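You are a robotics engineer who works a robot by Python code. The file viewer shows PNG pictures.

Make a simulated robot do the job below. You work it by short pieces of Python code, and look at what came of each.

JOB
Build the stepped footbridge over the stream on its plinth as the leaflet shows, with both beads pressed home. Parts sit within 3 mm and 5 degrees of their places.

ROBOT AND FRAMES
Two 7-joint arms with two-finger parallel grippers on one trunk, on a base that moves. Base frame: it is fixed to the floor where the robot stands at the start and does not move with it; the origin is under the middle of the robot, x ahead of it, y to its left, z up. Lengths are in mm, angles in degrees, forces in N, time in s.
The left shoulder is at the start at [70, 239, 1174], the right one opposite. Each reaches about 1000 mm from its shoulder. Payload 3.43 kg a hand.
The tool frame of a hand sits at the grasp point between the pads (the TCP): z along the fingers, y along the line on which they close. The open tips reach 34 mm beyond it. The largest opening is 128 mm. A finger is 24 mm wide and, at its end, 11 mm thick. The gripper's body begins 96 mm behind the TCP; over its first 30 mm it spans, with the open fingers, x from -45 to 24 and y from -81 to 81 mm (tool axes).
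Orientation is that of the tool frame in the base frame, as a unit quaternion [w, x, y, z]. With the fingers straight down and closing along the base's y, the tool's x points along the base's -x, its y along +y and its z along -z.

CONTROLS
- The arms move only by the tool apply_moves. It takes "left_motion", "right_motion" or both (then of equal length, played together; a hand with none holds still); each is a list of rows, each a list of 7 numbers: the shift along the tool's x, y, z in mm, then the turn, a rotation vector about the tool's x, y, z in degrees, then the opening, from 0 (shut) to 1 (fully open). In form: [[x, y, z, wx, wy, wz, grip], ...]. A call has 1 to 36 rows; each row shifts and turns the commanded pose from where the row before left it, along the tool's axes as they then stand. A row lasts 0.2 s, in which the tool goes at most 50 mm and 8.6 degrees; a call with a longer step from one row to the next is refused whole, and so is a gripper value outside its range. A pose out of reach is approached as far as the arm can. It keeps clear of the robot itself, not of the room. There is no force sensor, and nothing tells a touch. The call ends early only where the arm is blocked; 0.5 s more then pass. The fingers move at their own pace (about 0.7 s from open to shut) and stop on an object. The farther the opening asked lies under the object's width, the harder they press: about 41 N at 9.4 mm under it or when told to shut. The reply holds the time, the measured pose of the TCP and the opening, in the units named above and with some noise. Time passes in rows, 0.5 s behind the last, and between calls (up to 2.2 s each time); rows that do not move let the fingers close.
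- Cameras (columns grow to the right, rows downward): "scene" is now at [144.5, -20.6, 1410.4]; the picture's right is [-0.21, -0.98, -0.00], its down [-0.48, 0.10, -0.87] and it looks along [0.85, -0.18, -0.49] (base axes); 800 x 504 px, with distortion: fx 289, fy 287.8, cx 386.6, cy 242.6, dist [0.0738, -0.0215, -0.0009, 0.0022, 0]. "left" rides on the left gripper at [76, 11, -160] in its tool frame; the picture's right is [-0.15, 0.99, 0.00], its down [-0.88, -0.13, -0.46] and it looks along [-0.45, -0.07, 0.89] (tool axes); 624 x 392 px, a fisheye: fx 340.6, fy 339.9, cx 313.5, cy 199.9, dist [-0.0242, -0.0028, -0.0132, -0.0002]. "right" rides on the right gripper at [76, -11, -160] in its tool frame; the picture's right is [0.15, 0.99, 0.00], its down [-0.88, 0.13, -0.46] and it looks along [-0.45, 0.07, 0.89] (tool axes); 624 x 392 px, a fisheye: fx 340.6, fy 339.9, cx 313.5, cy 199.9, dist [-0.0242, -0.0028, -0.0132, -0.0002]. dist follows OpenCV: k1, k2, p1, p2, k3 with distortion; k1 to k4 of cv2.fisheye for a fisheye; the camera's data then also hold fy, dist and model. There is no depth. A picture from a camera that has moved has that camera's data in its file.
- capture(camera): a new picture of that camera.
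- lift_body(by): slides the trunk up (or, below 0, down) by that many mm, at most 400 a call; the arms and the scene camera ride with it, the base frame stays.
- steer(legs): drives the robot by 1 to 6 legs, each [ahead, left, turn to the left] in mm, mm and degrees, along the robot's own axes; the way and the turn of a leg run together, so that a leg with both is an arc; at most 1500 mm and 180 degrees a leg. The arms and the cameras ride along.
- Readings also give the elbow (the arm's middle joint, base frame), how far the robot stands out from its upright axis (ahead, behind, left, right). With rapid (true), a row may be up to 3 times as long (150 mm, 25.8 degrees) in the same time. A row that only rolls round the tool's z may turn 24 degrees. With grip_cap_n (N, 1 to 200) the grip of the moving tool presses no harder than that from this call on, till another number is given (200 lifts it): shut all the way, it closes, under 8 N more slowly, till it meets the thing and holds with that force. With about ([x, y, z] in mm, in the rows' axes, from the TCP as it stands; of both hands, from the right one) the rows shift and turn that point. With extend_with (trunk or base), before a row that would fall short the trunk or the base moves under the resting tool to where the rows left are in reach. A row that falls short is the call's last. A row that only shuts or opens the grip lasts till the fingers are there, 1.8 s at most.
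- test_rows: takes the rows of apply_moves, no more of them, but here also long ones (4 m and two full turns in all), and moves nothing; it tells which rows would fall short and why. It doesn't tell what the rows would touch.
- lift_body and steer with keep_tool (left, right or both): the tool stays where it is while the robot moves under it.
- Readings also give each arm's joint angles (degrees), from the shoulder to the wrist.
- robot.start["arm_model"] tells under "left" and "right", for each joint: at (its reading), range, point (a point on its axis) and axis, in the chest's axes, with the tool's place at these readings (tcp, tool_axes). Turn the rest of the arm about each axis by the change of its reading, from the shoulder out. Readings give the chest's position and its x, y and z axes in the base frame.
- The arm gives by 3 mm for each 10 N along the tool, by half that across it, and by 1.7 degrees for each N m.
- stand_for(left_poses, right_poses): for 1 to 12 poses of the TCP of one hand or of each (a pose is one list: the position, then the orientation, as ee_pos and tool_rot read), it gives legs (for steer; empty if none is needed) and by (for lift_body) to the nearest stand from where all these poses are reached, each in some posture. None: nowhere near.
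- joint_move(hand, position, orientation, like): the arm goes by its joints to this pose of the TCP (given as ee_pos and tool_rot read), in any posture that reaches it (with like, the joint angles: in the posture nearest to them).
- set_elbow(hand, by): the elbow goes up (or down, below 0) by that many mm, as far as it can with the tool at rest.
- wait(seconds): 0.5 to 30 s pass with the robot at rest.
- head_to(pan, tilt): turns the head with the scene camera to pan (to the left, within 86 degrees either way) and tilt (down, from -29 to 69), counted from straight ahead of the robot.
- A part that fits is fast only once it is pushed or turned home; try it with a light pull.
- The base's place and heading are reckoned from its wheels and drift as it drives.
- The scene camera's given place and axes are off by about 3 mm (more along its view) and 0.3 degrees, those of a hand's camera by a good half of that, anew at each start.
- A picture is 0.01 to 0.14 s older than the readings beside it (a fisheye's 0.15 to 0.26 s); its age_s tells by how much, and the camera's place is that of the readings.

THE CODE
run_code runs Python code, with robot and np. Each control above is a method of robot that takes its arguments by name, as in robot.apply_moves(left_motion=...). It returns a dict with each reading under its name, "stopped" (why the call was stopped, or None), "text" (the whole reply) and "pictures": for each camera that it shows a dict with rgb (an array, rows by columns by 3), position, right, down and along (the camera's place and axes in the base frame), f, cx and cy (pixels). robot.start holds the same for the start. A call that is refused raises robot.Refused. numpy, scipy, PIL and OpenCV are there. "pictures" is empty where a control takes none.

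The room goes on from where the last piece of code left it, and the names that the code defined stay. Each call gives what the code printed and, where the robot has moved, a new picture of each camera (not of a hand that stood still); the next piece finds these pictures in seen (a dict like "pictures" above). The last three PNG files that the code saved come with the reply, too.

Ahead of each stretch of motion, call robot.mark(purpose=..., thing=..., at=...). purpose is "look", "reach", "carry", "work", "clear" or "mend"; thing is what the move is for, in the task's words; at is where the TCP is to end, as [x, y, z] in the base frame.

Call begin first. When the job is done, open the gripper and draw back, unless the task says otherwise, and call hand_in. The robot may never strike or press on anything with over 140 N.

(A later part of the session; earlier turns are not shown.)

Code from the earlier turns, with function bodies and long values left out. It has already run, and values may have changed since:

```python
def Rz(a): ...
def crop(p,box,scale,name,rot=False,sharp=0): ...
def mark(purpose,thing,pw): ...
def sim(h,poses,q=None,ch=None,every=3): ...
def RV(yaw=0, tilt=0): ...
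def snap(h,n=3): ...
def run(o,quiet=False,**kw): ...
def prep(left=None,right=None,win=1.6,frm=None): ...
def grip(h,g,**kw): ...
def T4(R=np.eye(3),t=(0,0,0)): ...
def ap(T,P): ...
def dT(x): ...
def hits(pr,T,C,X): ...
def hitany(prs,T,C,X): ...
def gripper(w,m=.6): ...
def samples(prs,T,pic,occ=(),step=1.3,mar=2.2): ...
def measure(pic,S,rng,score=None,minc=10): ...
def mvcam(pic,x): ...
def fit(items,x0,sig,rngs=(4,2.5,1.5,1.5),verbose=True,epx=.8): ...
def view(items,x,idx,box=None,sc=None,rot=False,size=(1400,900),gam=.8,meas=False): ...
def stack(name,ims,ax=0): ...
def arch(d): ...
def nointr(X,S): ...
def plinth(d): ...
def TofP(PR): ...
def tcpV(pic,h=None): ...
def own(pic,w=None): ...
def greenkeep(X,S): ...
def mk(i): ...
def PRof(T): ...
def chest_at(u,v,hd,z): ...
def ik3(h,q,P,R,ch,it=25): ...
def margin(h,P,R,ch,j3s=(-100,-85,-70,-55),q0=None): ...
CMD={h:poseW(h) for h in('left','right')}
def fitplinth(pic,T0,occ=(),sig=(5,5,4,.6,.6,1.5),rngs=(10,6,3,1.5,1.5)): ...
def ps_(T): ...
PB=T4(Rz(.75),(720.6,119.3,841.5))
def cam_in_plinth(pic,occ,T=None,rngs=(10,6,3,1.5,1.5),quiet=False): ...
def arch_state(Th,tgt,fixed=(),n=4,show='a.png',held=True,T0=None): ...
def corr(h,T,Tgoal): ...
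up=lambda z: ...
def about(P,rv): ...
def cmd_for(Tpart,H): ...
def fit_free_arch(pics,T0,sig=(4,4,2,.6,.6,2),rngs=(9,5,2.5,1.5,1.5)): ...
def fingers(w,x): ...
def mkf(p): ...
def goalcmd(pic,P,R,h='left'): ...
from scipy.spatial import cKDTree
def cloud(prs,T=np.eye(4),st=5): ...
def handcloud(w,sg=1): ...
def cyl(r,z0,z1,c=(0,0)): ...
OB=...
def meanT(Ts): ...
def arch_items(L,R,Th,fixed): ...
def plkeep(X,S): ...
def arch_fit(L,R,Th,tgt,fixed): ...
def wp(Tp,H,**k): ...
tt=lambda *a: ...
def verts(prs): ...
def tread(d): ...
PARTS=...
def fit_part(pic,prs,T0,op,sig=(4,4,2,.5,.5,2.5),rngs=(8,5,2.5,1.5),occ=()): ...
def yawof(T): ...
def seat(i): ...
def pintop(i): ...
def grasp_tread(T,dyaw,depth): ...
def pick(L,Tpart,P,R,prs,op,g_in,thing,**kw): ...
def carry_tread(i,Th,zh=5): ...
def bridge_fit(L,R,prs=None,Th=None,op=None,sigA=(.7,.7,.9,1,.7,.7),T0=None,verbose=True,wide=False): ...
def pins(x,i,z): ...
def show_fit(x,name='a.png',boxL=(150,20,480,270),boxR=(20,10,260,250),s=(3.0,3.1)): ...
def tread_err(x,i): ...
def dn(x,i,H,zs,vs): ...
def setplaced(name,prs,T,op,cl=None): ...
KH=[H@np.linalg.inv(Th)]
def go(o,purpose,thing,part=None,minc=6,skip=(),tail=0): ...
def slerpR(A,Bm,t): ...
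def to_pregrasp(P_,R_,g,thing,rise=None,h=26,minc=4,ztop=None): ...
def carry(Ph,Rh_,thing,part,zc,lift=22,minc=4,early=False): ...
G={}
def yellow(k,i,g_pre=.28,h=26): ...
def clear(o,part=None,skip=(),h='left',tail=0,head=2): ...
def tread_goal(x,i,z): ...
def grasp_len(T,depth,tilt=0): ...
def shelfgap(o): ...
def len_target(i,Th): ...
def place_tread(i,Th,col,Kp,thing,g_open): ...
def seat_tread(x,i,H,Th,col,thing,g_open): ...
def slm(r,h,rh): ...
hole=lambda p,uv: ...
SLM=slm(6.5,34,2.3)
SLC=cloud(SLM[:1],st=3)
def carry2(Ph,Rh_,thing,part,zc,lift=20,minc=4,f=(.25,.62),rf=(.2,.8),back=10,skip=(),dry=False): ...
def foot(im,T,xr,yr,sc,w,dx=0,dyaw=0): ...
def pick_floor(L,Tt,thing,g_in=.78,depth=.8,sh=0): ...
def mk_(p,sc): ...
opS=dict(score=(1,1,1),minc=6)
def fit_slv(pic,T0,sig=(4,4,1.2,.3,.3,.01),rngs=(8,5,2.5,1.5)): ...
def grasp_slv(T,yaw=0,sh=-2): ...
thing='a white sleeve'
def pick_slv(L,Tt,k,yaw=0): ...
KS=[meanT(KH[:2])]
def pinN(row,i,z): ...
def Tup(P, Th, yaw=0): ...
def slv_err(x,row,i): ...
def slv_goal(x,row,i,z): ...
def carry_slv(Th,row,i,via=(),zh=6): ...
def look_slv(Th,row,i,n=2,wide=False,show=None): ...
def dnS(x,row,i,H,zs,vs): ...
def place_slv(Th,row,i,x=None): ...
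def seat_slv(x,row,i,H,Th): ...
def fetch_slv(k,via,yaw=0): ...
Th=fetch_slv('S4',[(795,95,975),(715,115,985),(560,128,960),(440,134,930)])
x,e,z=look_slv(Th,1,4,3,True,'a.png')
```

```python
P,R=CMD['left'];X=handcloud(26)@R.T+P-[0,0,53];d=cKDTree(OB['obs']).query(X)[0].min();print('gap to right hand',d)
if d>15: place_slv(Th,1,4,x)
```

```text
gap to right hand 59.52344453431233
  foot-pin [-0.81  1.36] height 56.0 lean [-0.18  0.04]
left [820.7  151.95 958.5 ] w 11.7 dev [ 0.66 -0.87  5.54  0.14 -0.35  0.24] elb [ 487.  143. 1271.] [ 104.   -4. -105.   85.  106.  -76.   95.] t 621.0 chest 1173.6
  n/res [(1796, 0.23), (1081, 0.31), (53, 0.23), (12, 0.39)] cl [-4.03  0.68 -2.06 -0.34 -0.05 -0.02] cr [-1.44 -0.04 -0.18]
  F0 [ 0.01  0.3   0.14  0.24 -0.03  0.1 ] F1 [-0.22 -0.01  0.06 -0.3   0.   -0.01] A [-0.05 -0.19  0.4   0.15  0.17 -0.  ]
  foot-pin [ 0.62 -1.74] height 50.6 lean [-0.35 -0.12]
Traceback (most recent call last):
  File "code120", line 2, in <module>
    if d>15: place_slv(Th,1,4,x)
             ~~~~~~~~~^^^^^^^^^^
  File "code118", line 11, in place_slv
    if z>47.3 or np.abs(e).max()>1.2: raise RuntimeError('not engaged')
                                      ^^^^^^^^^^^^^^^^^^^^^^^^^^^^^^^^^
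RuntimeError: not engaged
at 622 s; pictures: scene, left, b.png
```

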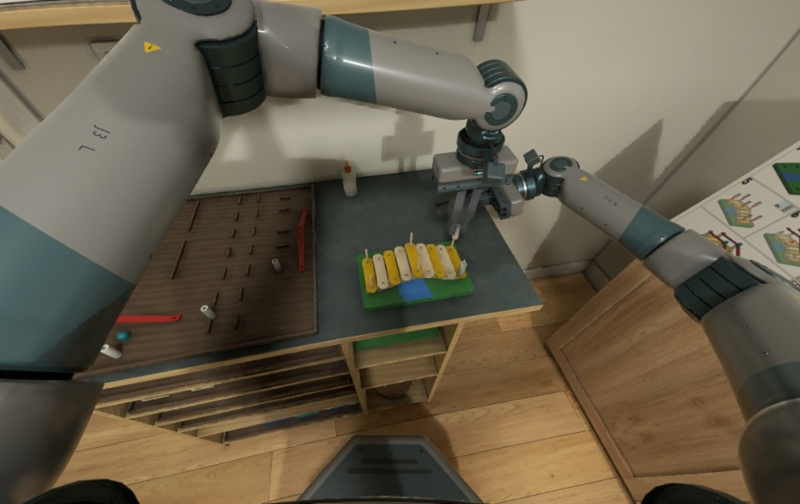

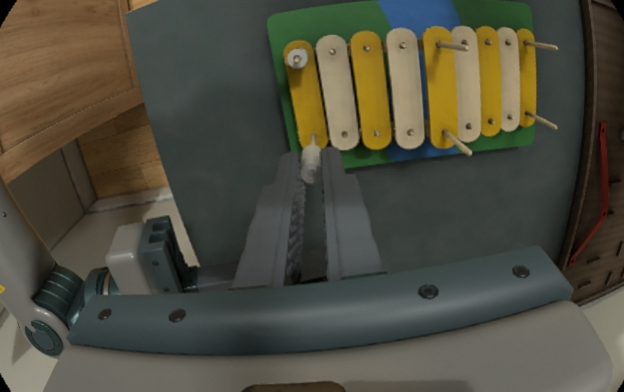

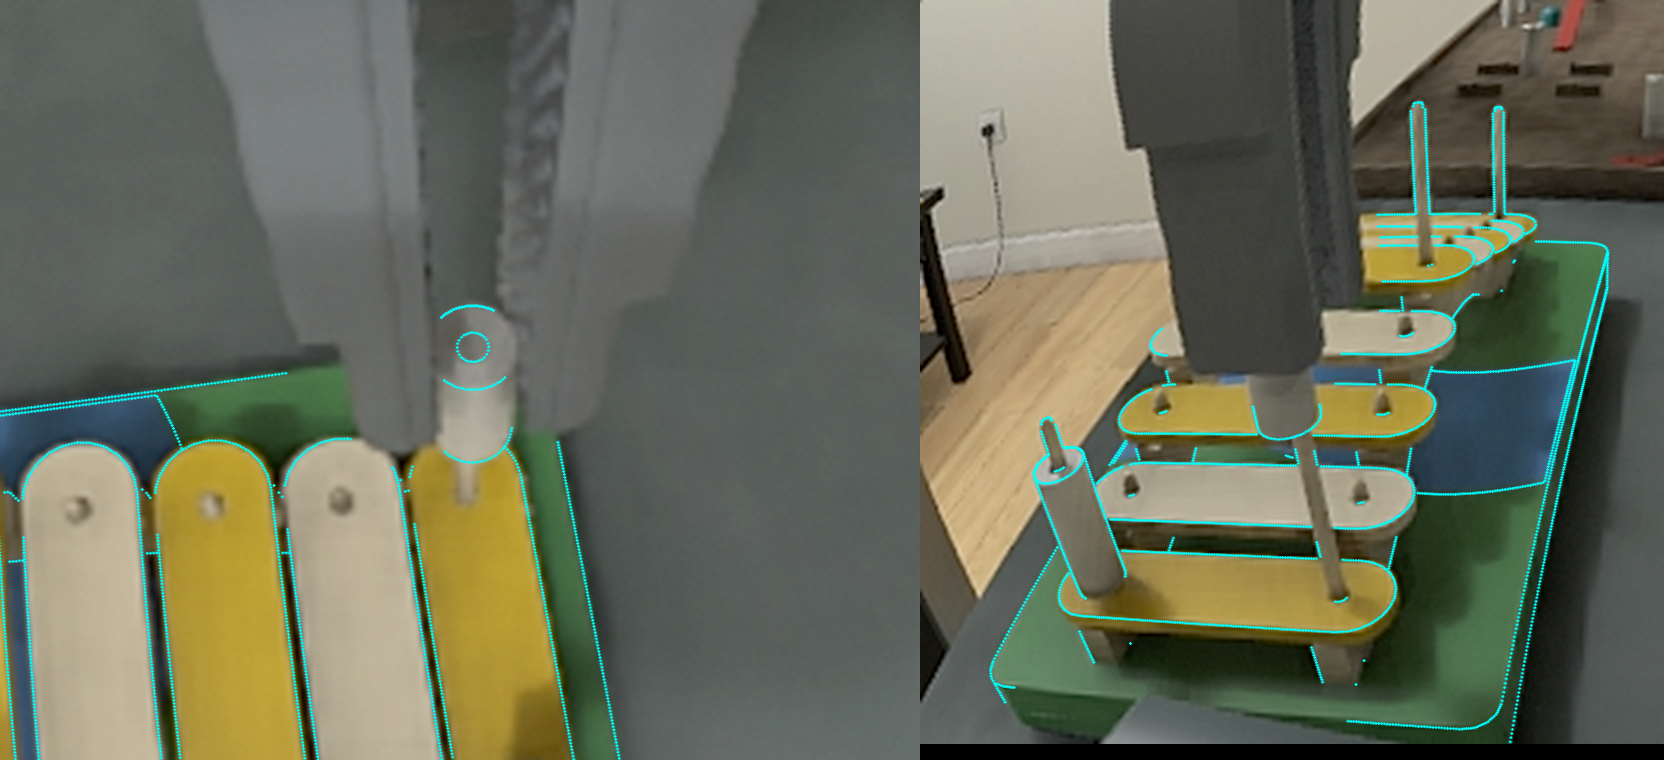

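```python
def retry_slv(row,i,Th,gain=.65):
    x=G['x'];e,z=slv_err(x,row,i);P,R=CMD['left'];d=np.r_[-e*gain,0]
    mark('mend',thing,P+d-[0,0,41])
    run(prep(left=[dict(p=P+[0,0,6.6],v=4,t=1),dict(p=P+d+[0,0,6.4],v=1.2,t=1),dict(p=P+d,v=2,t=1)],win=.6))
    x,e,z=look_slv(Th,row,i,2,False,'b.png')
    if z>47.3 or np.abs(e).max()>1.2: raise RuntimeError('not engaged')
    H1=np.linalg.inv(TofP(CMD['left']))@x['T'];H=meanT([H1,H1]+G['Hs']);KS.append(H@np.linalg.inv(Th))
    mark('work',thing,cmd_for(slv_goal(x,row,i,4),H)[0]);seat_slv(x,row,i,H,Th)
retry_slv(1,4,Th)
```

```text
foot-pin [ 0.62 -1.74] height 50.6 lean [-0.35 -0.12]
left [820.4  155.24 954.1 ] w 11.7 dev [ 0.75  1.28  1.14  0.06 -0.27  0.24] elb [ 486.  145. 1270.] [ 104.   -4. -105.   85.  106.  -76.   95.] t 624.5 chest 1172.7
  n/res [(1819, 0.24), (1054, 0.32), (52, 0.3), (22, 0.58)] cl [-4.02  1.42 -3.3  -0.27  0.11 -0.1 ] cr [-1.48  0.05 -0.29]
  F0 [ 0.01  0.32  0.15  0.23 -0.02  0.09] F1 [-0.2  -0.    0.06 -0.33  0.    0.  ] A [-0.05 -0.28  0.62  0.13  0.19 -0.  ]
  foot-pin [ 0.08 -0.24] height 46.5 lean [-0.07 -0.01]
left [819.45 153.11 913.6 ] w 11.7 dev [-0.32 -0.49  2.43  0.23 -0.31  0.24] elb [ 491.  147. 1246.] [ 102.   -4. -108.   85.  104.  -72.   95.] t 627.6 chest 1169.5
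  n/res [(2019, 0.27), (778, 0.34), (18, 0.61), 0] cl [-4.06  1.92 -2.47 -0.52  0.07  0.05] cr [-1.65  0.54 -0.66]
  F0 [ 0.1   0.13  0.17 -0.76 -0.02  0.02] F1 [-0.22  0.02  0.06 -0.34  0.01  0.04] A [ 0.11 -0.06 -0.04  0.1   0.14 -0.  ]
  foot-pin [ 0.47 -0.14] height 3.9 lean [-0.15  0.25]
left [819.85 153.16 913.5 ] w 25.6 dev [ 0.08 -0.44  2.33  0.19  0.34  0.24] elb [ 497.  144. 1245.] [ 102.   -5. -108.   85.  104.  -73.   95.] t 629.5 chest 1169.5
  foot-pin [ 0.11 -0.3 ] height 4.6 lean [-0.22 -0.1 ]
at 631 s; pictures: scene, left, b.png
```

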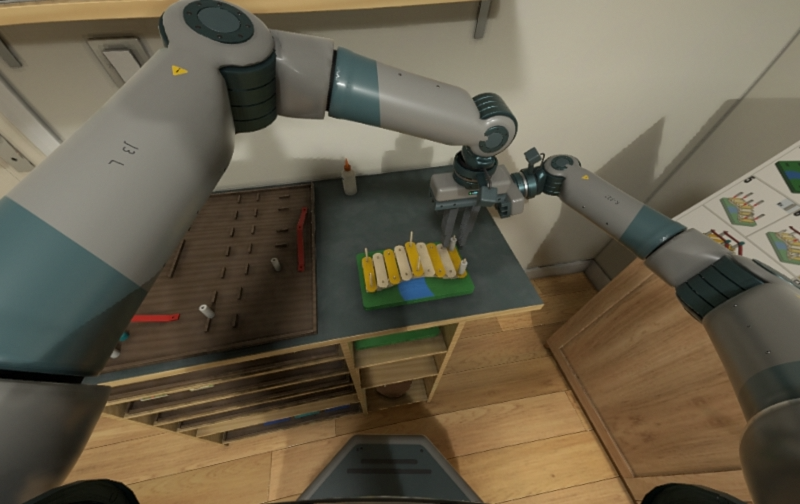

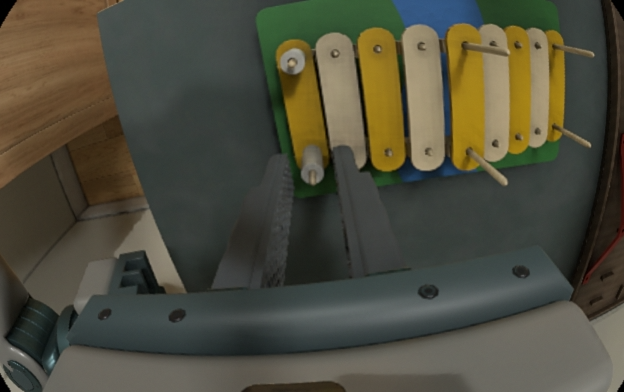

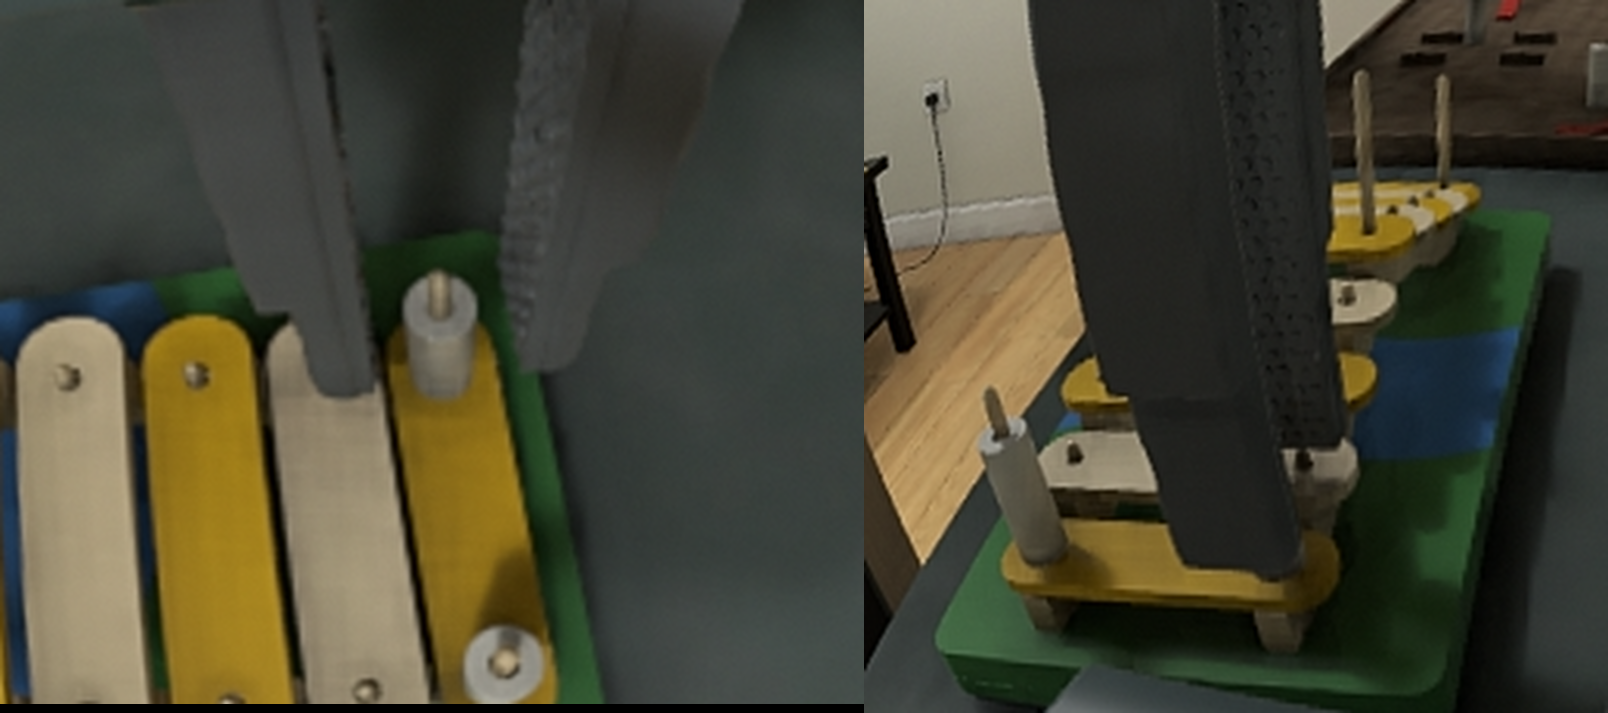

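```python
def place_slv(Th,row,i,x=None):
    if x is None: x,e,z=look_slv(Th,row,i,3,True,'a.png')
    else: e,z=slv_err(x,row,i)
    H0=np.linalg.inv(TofP(CMD['left']))@x['T'];Hs=[H0];Hp=meanT(KS[-2:])@Th;G.update(Hs=Hs)
    if np.abs(e).max()>5 or z<51: raise RuntimeError('hover odd')
    mark('work',thing,cmd_for(slv_goal(x,row,i,4),H0)[0])
    if np.abs(e).max()>2.0:
        dnS(x,row,i,meanT([H0,H0,H0,Hp]),(52.5,),(2.5,));x,e,z=look_slv(Th,row,i);H1=np.linalg.inv(TofP(CMD['left']))@x['T'];Hs+=[H1];H=meanT(Hs)
    else: H=meanT([H0,H0,H0,Hp,Hp])
    dnS(x,row,i,H,(51.4,44.6),(2,2));x,e,z=look_slv(Th,row,i,2,False,'b.png')
    if z>47.5 or np.abs(e).max()>1.3: raise RuntimeError('not engaged')
    Hs.append(np.linalg.inv(TofP(CMD['left']))@x['T']);H=meanT(Hs+[H]);KS.append(H@np.linalg.inv(Th));seat_slv(x,row,i,H,Th)
Th=fetch_slv('S5',[(795,160,975),(715,180,980),(560,188,958),(445,190,930)])
carry_slv(Th,1,0,via=[(450,187,935),(600,165,990),(708,155,1012)])
x,e,z=look_slv(Th,1,0,3,True,'a.png')
```

```text
clear {'archB': (9.9, 2, 'hand'), 'S5': (15.0, 13, 'hand'), 't2': (24.7, 1, 'hand'), 's14': (5.9, 1, 'hand')} zmin 873
  arm-shelf 117 end q [ 107.   48. -117.  119.   93.  -72.   78.]
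14 rows: every row is in reach
left [426.33 191.58 907.2 ] w 30.9 dev [ 0.71  0.85  0.4   0.41 -0.06 -0.13] elb [ 115.   91. 1247.] [ 106.   48. -116.  120.   92.  -73.   79.] t 637.7 chest 1170.8
  edges [(131, -0.07, 0.24)]
  found [427.62 187.95 826.6    0.1    0.01   0.  ]
  edges [(142, -0.08, 0.33)]
  sleeve in tool [ 1.29 -1.13 55.23]
left [424.8  189.28 883.  ] w 11.7 dev [-1.14 -0.95  2.06 -0.04  0.21  0.05] elb [ 120.   95. 1234.] [ 105.   48. -118.  119.   91.  -71.   79.] t 640.6 chest 1167.5
  edges [(70, 0.02, 0.28)]
  held [ 1.17  0.32 55.04] axis [ 0.28 -0.42] [0.21 0.29 0.75 0.41 0.48 0.01]
  clear {'archB': (8.2, 11, 'part')} zmin 835
  arm-shelf 127 end q [ 110.    9. -105.   99.  108.  -76.   95.]
12 rows: every row is in reach
left [722.87 151.93 998.6 ] w 11.7 dev [-0.17 -0.12  0.14  0.27 -0.08 -0.21] elb [ 387.  144. 1313.] [ 111.   10. -105.  101.  108.  -75.   95.] t 646.0 chest 1168.1
  n/res [(1573, 0.31), (1407, 0.32), (61, 0.26), (24, 0.86)] cl [-4.19  3.17 -0.88 -0.37 -0.09 -0.01] cr [-1.67  0.19 -0.05]
  F0 [ 0.1   0.13  0.15  0.14 -0.01  0.02] F1 [-0.27  0.04  0.05 -0.32  0.    0.06] A [ 0.08 -0.27  0.75  0.11 -0.06 -0.  ]
  foot-pin [0.01 0.17] height 57.0 lean [-0.44  0.04]
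at 648 s; pictures: scene, left, a.png
```

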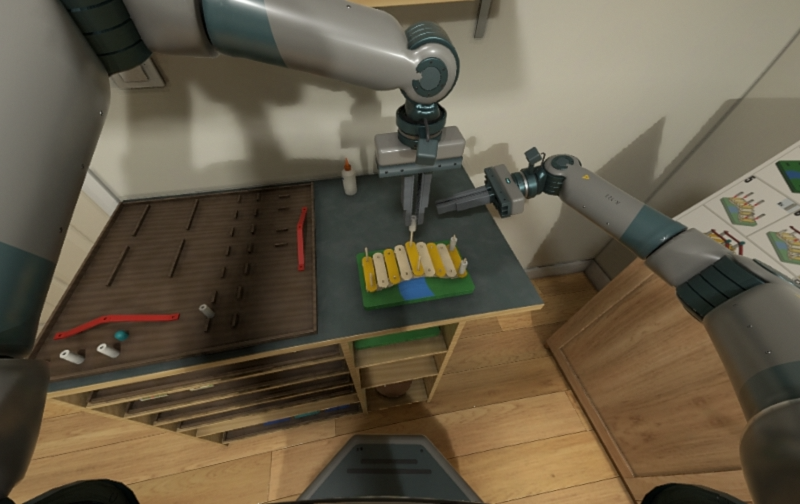

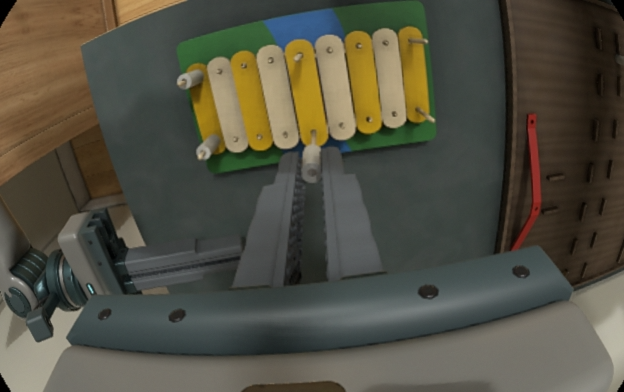

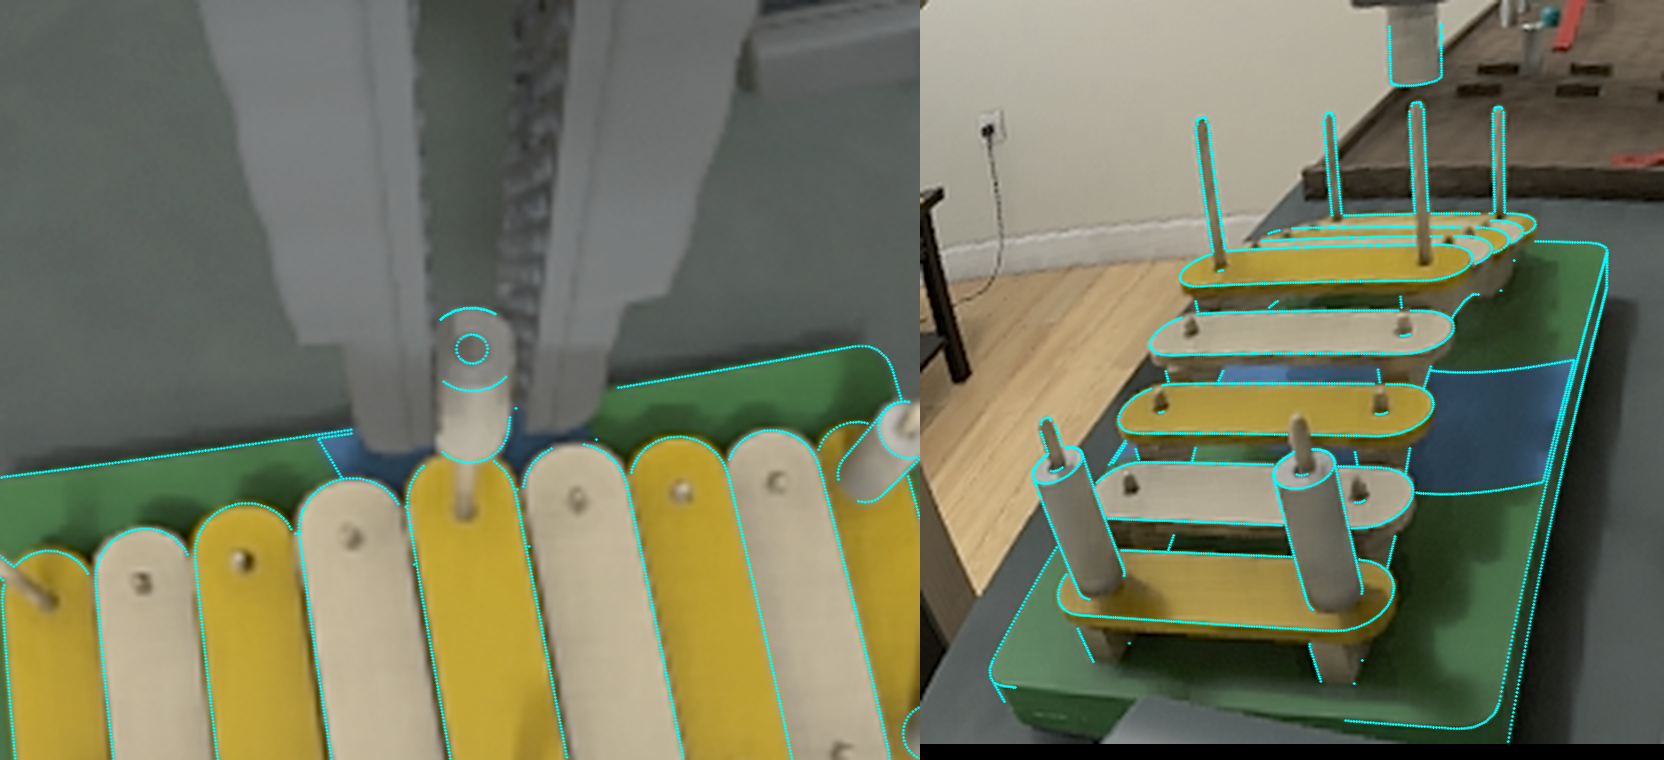

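```python
place_slv(Th,1,0,x)
```

```text
foot-pin [0.01 0.17] height 57.0 lean [-0.44  0.04]
left [723.46 152.91 987.8 ] w 11.7 dev [-0.01  1.2   1.45  0.3   0.23 -0.12] elb [ 388.  152. 1307.] [ 110.    9. -106.  101.  107.  -75.   96.] t 649.9 chest 1168.1
  n/res [(1655, 0.3), (1375, 0.33), (55, 0.27), (34, 0.4)] cl [-4.25  2.48 -2.13 -0.36  0.01 -0.05] cr [-1.59  0.27 -0.01]
  F0 [ 0.17  0.15  0.11 -0.12  0.    0.  ] F1 [-0.27  0.05  0.05 -0.4  -0.    0.04] A [ 0.14 -0.43  0.79 -0.    0.11  0.  ]
  foot-pin [-0.16 -0.07] height 45.6 lean [0.4 0.1]
left [721.82 151.5  947.2 ] w 11.7 dev [-1.51 -0.04  1.69  0.17  0.38 -0.2 ] elb [ 397.  159. 1281.] [ 106.    9. -108.  101.  103.  -72.   97.] t 655.2 chest 1168.1
  n/res [(1834, 0.3), (1273, 0.31), (33, 0.4), (8, 0.61)] cl [-3.41  1.67 -1.35 -0.27 -0.08 -0.13] cr [-1.64  0.31  0.03]
  F0 [ 0.28  0.17  0.11 -0.36  0.   -0.01] F1 [-0.27  0.04  0.04 -0.46 -0.    0.04] A [ 0.05 -0.08  0.11  0.04  0.17 -0.  ]
  foot-pin [-0.23  0.16] height 3.9 lean [0.38 0.06]
left [721.9  153.32 946.5 ] w 25.5 dev [-1.43  1.78  0.99  0.12 -0.03 -0.2 ] elb [ 395.  161. 1276.] [ 106.    9. -108.  101.  103.  -72.   97.] t 657.0 chest 1168.1
  foot-pin [-0.18 -0.1 ] height 4.9 lean [-0.34  0.04]
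at 658 s; pictures: scene, left, b.png
```

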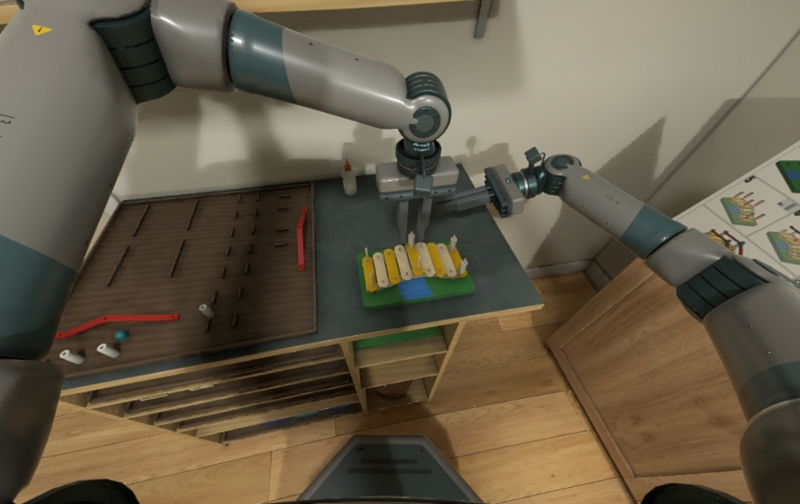

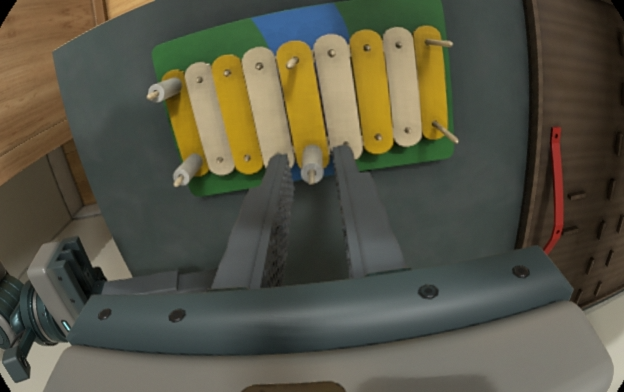

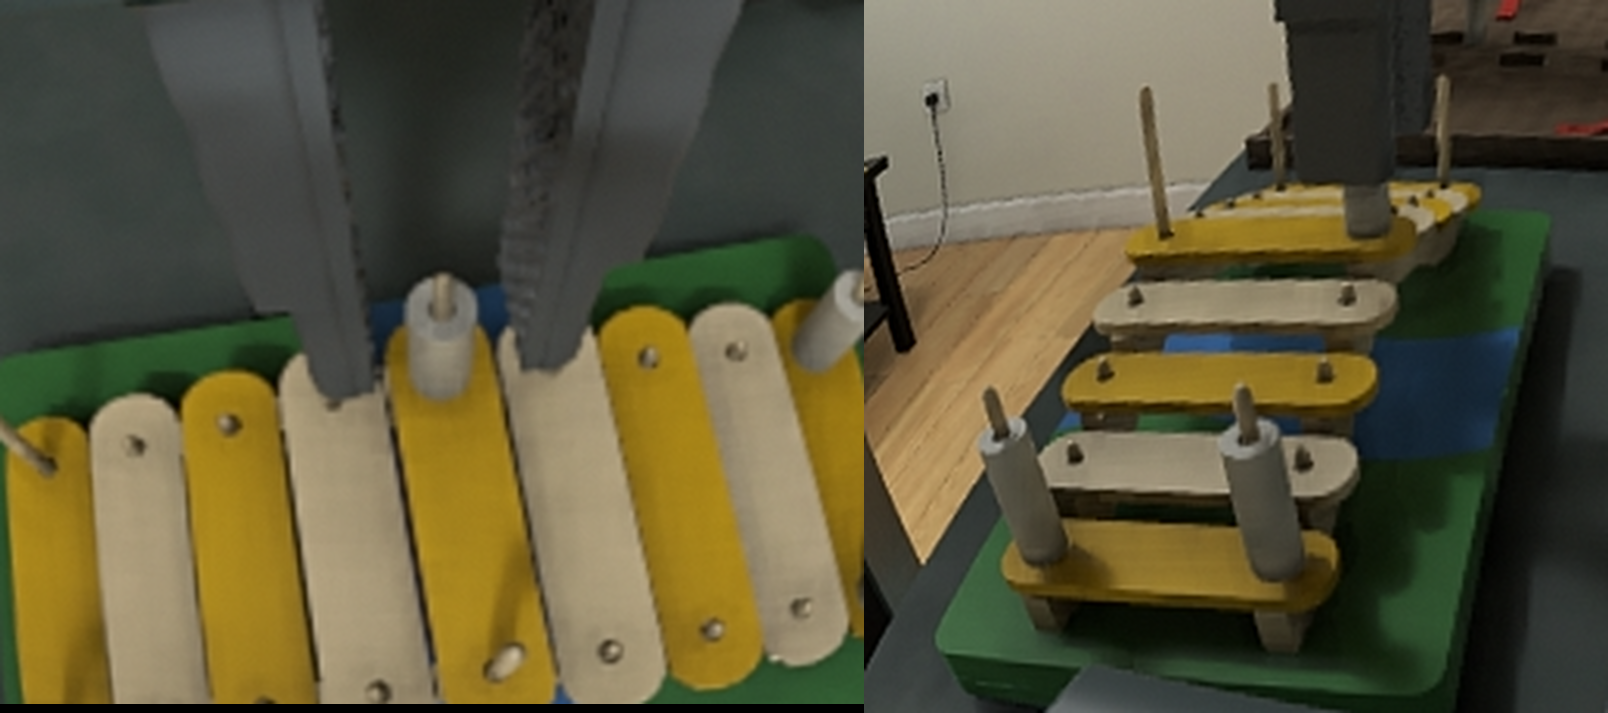

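```python
Th=fetch_slv('S3',[(715,151,992),(620,140,980),(440,112,940),(320,98,926)])
carry_slv(Th,0,0,via=[(328,100,930),(470,104,950),(620,94,1000),(708,88,1014)])
x,e,z=look_slv(Th,0,0,3,True,'a.png')
```

```text
clear {'archB': (10.2, 2, 'hand'), 'S3': (15.0, 14, 'hand'), 's10': (10.0, 1, 'hand')} zmin 873
  arm-shelf 127 end q [ 113.   71. -122.  136.   88.  -77.   74.]
15 rows: every row is in reach
left [300.73  97.78 907.1 ] w 30.7 dev [-1.51  1.71  0.3   0.25 -0.07  0.03] elb [  -3.  -31. 1220.] [ 112.   72. -122.  136.   86.  -77.   73.] t 665.2 chest 1173.6
  edges [(131, 0.02, 0.19)]
  found [304.55  93.14 826.95   0.1   -0.07  -0.  ]
  edges [(142, -0.03, 0.24)]
  sleeve in tool [ 1.47  1.21 54.65]
left [305.34  96.33 881.9 ] w 11.6 dev [ 0.19  0.62  0.39  0.15  0.01 -0.04] elb [   3.  -19. 1213.] [ 108.   70. -123.  136.   83.  -75.   75.] t 668.3 chest 1173.7
  edges [(68, -0.03, 0.26)]
  held [ 1.13  0.18 54.48] axis [ 0.35 -0.05] [0.22 0.32 0.75 0.46 0.49 0.01]
  clear {'archF': (7.8, 14, 'part')} zmin 836
  arm-shelf 140 end q [ 111.    7. -104.  108.  107.  -74.  106.]
15 rows: every row is in reach
left [725.2   87.03 997.6 ] w 11.1 dev [ 0.59 -0.57  0.23  0.04  0.37  0.23] elb [ 400.  144. 1319.] [ 111.    8. -103.  109.  107.  -74.  106.] t 674.3 chest 1171.4
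  n/res [(1084, 0.39), (1383, 0.34), (48, 0.24), (13, 1.04)] cl [-5.99  2.79 -1.23 -0.41 -0.17 -0.05] cr [-1.54  0.27  0.39]
  F0 [0.29 0.18 0.14 0.1  0.01 0.02] F1 [-0.27  0.01  0.04 -0.48 -0.    0.05] A [ 0.03 -0.14 -0.12  0.03  0.21  0.  ]
  foot-pin [ 0.22 -0.28] height 55.6 lean [0.26 0.27]
at 676 s; pictures: scene, left, a.png
```

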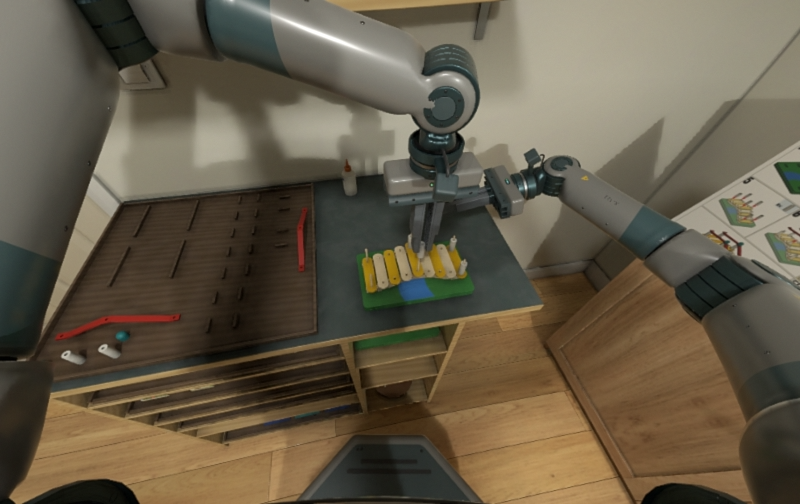

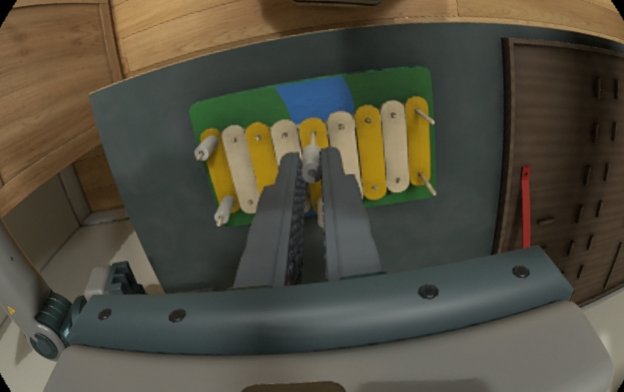

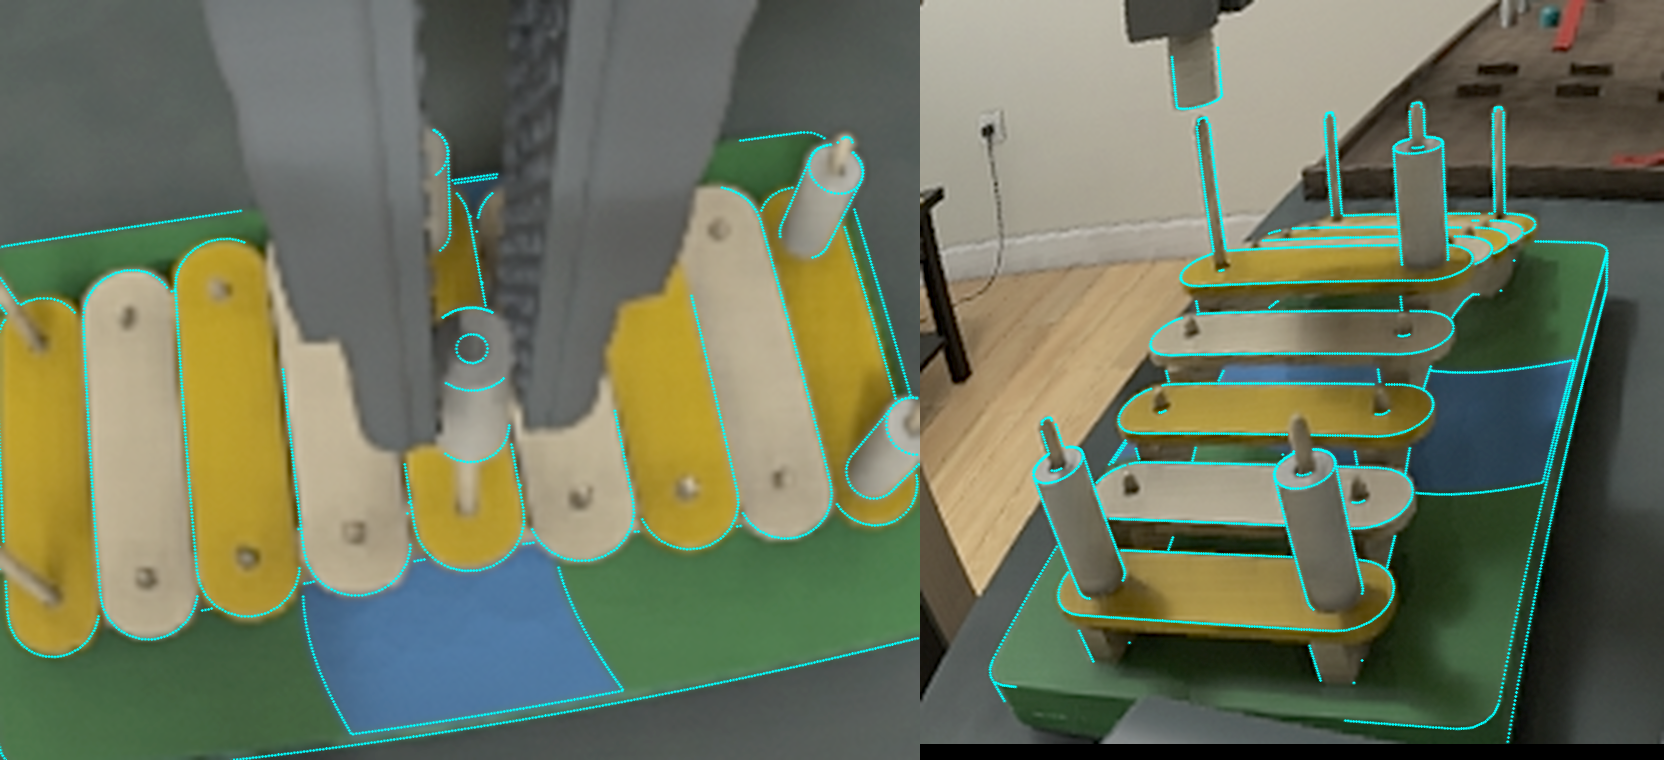

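```python
place_slv(Th,0,0,x)
```

```text
foot-pin [ 0.22 -0.28] height 55.6 lean [0.26 0.27]
left [723.39  89.43 988.2 ] w 11.1 dev [-0.8   1.47  2.17  0.3  -0.06  0.08] elb [ 402.  148. 1318.] [ 111.    8. -105.  110.  105.  -72.  107.] t 678.3 chest 1176.4
  n/res [(1090, 0.38), (1367, 0.33), (47, 0.17), (13, 0.82)] cl [-4.83  2.41 -1.41 -0.36 -0.05  0.04] cr [-1.41  0.38  0.65]
  F0 [0.27 0.17 0.14 0.18 0.01 0.02] F1 [-0.29 -0.03  0.04 -0.4  -0.01  0.05] A [ 0.18 -0.04 -0.42  0.05  0.17 -0.  ]
  foot-pin [-0.11  0.37] height 45.3 lean [-0.08 -0.09]
left [724.2   87.81 947.1 ] w 11.1 dev [-0.04  0.47  1.59  0.31 -0.2   0.05] elb [ 409.  155. 1293.] [ 107.    7. -107.  111.  101.  -70.  109.] t 683.5 chest 1176.4
  n/res [(1332, 0.37), (1306, 0.34), (20, 0.5), (4, 1.44)] cl [-4.36  1.19 -1.28 -0.42 -0.02  0.03] cr [-1.39  0.25  0.56]
  F0 [0.23 0.19 0.14 0.18 0.01 0.03] F1 [-0.29 -0.04  0.06 -0.27 -0.01  0.07] A [-0.08  0.07  0.01  0.02 -0.02  0.  ]
  foot-pin [-0.16  0.16] height 4.7 lean [-0.36 -0.11]
left [724.47  88.05 947.2 ] w 25.3 dev [0.24 0.71 1.69 0.22 0.04 0.05] elb [ 410.  155. 1294.] [ 107.    7. -107.  111.  101.  -70.  109.] t 685.5 chest 1176.4
  foot-pin [0.01 0.3 ] height 4.4 lean [ 0.02 -0.07]
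at 687 s; pictures: scene, left, b.png
```

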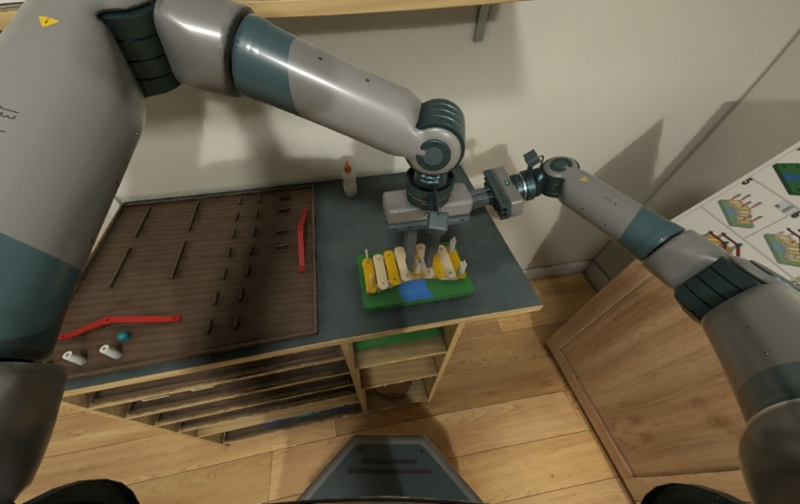

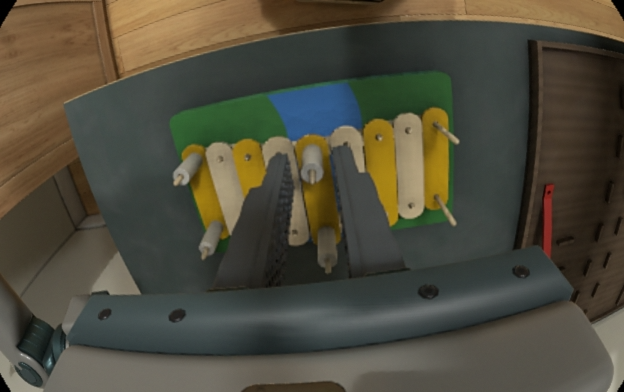

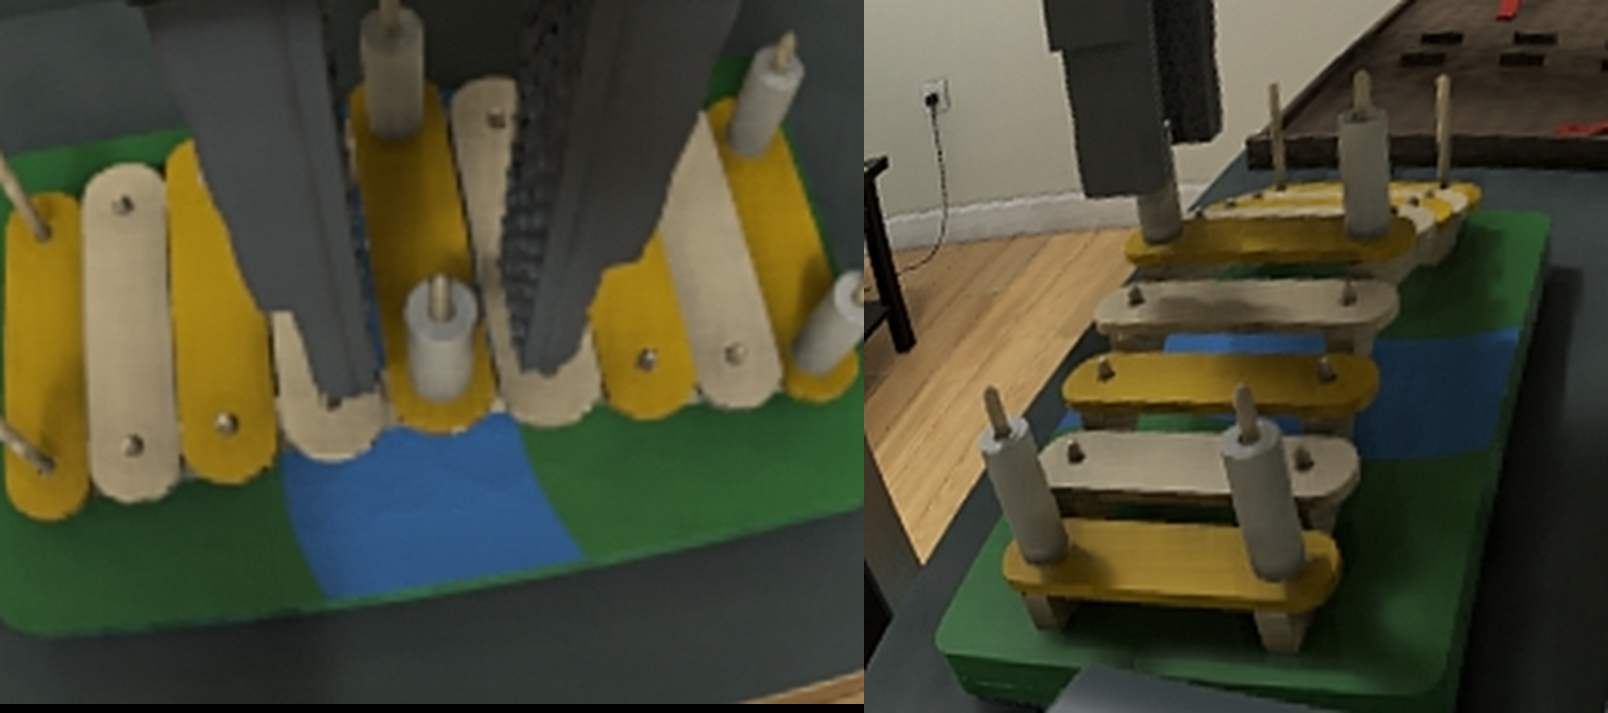

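```python
OB['B1']=cloud([cyl(8,826.7,844,(154,78))],st=3);OB['B2']=cloud([cyl(8,826.7,844,(41,45))],st=3)
P_,R_=grasp_slv(PARTS['S2']);p,R=CMD['left'];via=[(716,88,992),(620,100,980),(400,118,940),(260,95,928),(168,54,922)]
o=prep(left=[dict(p=p+[0,0,26],v=22)]+[dict(p=v_,R=R_) for v_ in via]+[dict(p=P_+[0,0,26])]);sim('left',o['left'][0]+[(P_,R_)])
Th=fetch_slv('S2',via);L_S2=G['Lp'];L_S2b=G['Lh']
carry_slv(Th,0,-4,via=[(168,56,930),(270,98,935),(420,112,945),(560,94,975),(614,87,980)])
x,e,z=look_slv(Th,0,-4,3,True,'a.png')
```

```text
0 [724.  87. 946.] q [ 107.    7. -108.  110.  101.  -70.  108.] e 0.1 elb [ 411.  157. 1289.] wr [ 723.   88. 1181.]
3 [697.  90. 988.] q [ 110.   11. -105.  113.  105.  -73.  106.] e 0.0 elb [ 378.  151. 1316.] wr [ 697.   90. 1224.]
6 [570. 104. 971.] q [ 111.   28. -110.  125.  100.  -72.  102.] e 0.0 elb [ 249.  140. 1305.] wr [ 570.  104. 1207.]
9 [443. 114. 948.] q [ 111.   47. -116.  132.   94.  -74.   91.] e 0.0 elb [ 119.   87. 1277.] wr [ 443.  115. 1184.]
12 [316. 104. 933.] q [ 114.   68. -121.  135.   91.  -78.   74.] e 0.0 elb [   8.  -17. 1237.] wr [ 316.  104. 1169.]
15 [194.  66. 923.] q [ 119.   91. -122.  135.   87.  -88.   54.] e 0.0 elb [ -59. -159. 1170.] wr [ 194.   66. 1159.]
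18 [152.  49. 881.] q [ 117.   99. -125.  133.   81.  -87.   46.] e 0.0 elb [ -66. -209. 1142.] wr [ 152.   49. 1117.]
  clear {'archF': (9.8, 2, 'hand'), 'S1': (24.8, 17, 'hand'), 'S2': (15.0, 17, 'hand'), 's00': (7.0, 1, 'hand')} zmin 873
  arm-shelf 131 end q [ 119.   99. -122.  134.   85.  -91.   46.]
18 rows: every row is in reach
left [153.02  49.42 907.2 ] w 30.3 dev [ 0.64  0.77  0.4   0.18 -0.31 -0.13] elb [ -68. -213. 1142.] [ 113.   99. -115.  135.   86.  -90.   46.] t 694.3 chest 1169.4
  edges [(121, 0.09, 0.26)]
  found [154.63  45.53 827.6   -0.02  -0.08   0.  ]
  edges [(132, -0.02, 0.22)]
  sleeve in tool [ 3.09 -0.03 53.82]
left [153.76  49.1  882.9 ] w 11.6 dev [ 0.45  2.27  1.34  0.01 -0.07  0.  ] elb [ -65. -211. 1144.] [ 110.   98. -117.  134.   82.  -87.   47.] t 697.3 chest 1169.4
  edges [(64, -0.06, 0.26)]
  held [ 2.96 -0.06 53.71] axis [0.08 0.5 ] [0.23 0.29 0.75 0.4  0.48 0.01]
  clear {'archF': (7.5, 15, 'part'), 'B1': (17.2, 1, 'hand')} zmin 837
  arm-shelf 133 end q [ 107.   20. -105.  121.  100.  -75.  107.]
16 rows: every row is in reach
left [627.79  89.37 964.4 ] w 11.6 dev [-1.07  1.54  0.12  0.   -0.19  0.15] elb [ 307.  157. 1290.] [ 108.   20. -105.  122.  100.  -75.  108.] t 703.8 chest 1171.1
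  n/res [(1271, 0.26), (1377, 0.32), (67, 0.3), (4, 2.12)] cl [-4.74  1.95 -2.04 -0.36 -0.08 -0.11] cr [-1.24  0.25  0.66]
  F0 [ 0.19  0.21  0.17  0.23  0.02 -0.02] F1 [-0.11 -0.01  0.06 -0.14 -0.01  0.03] A [0.05 0.03 0.1  0.11 0.14 0.  ]
  foot-pin [0.14 0.91] height 55.1 lean [-0.23  0.1 ]
at 706 s; pictures: scene, left, a.png
```

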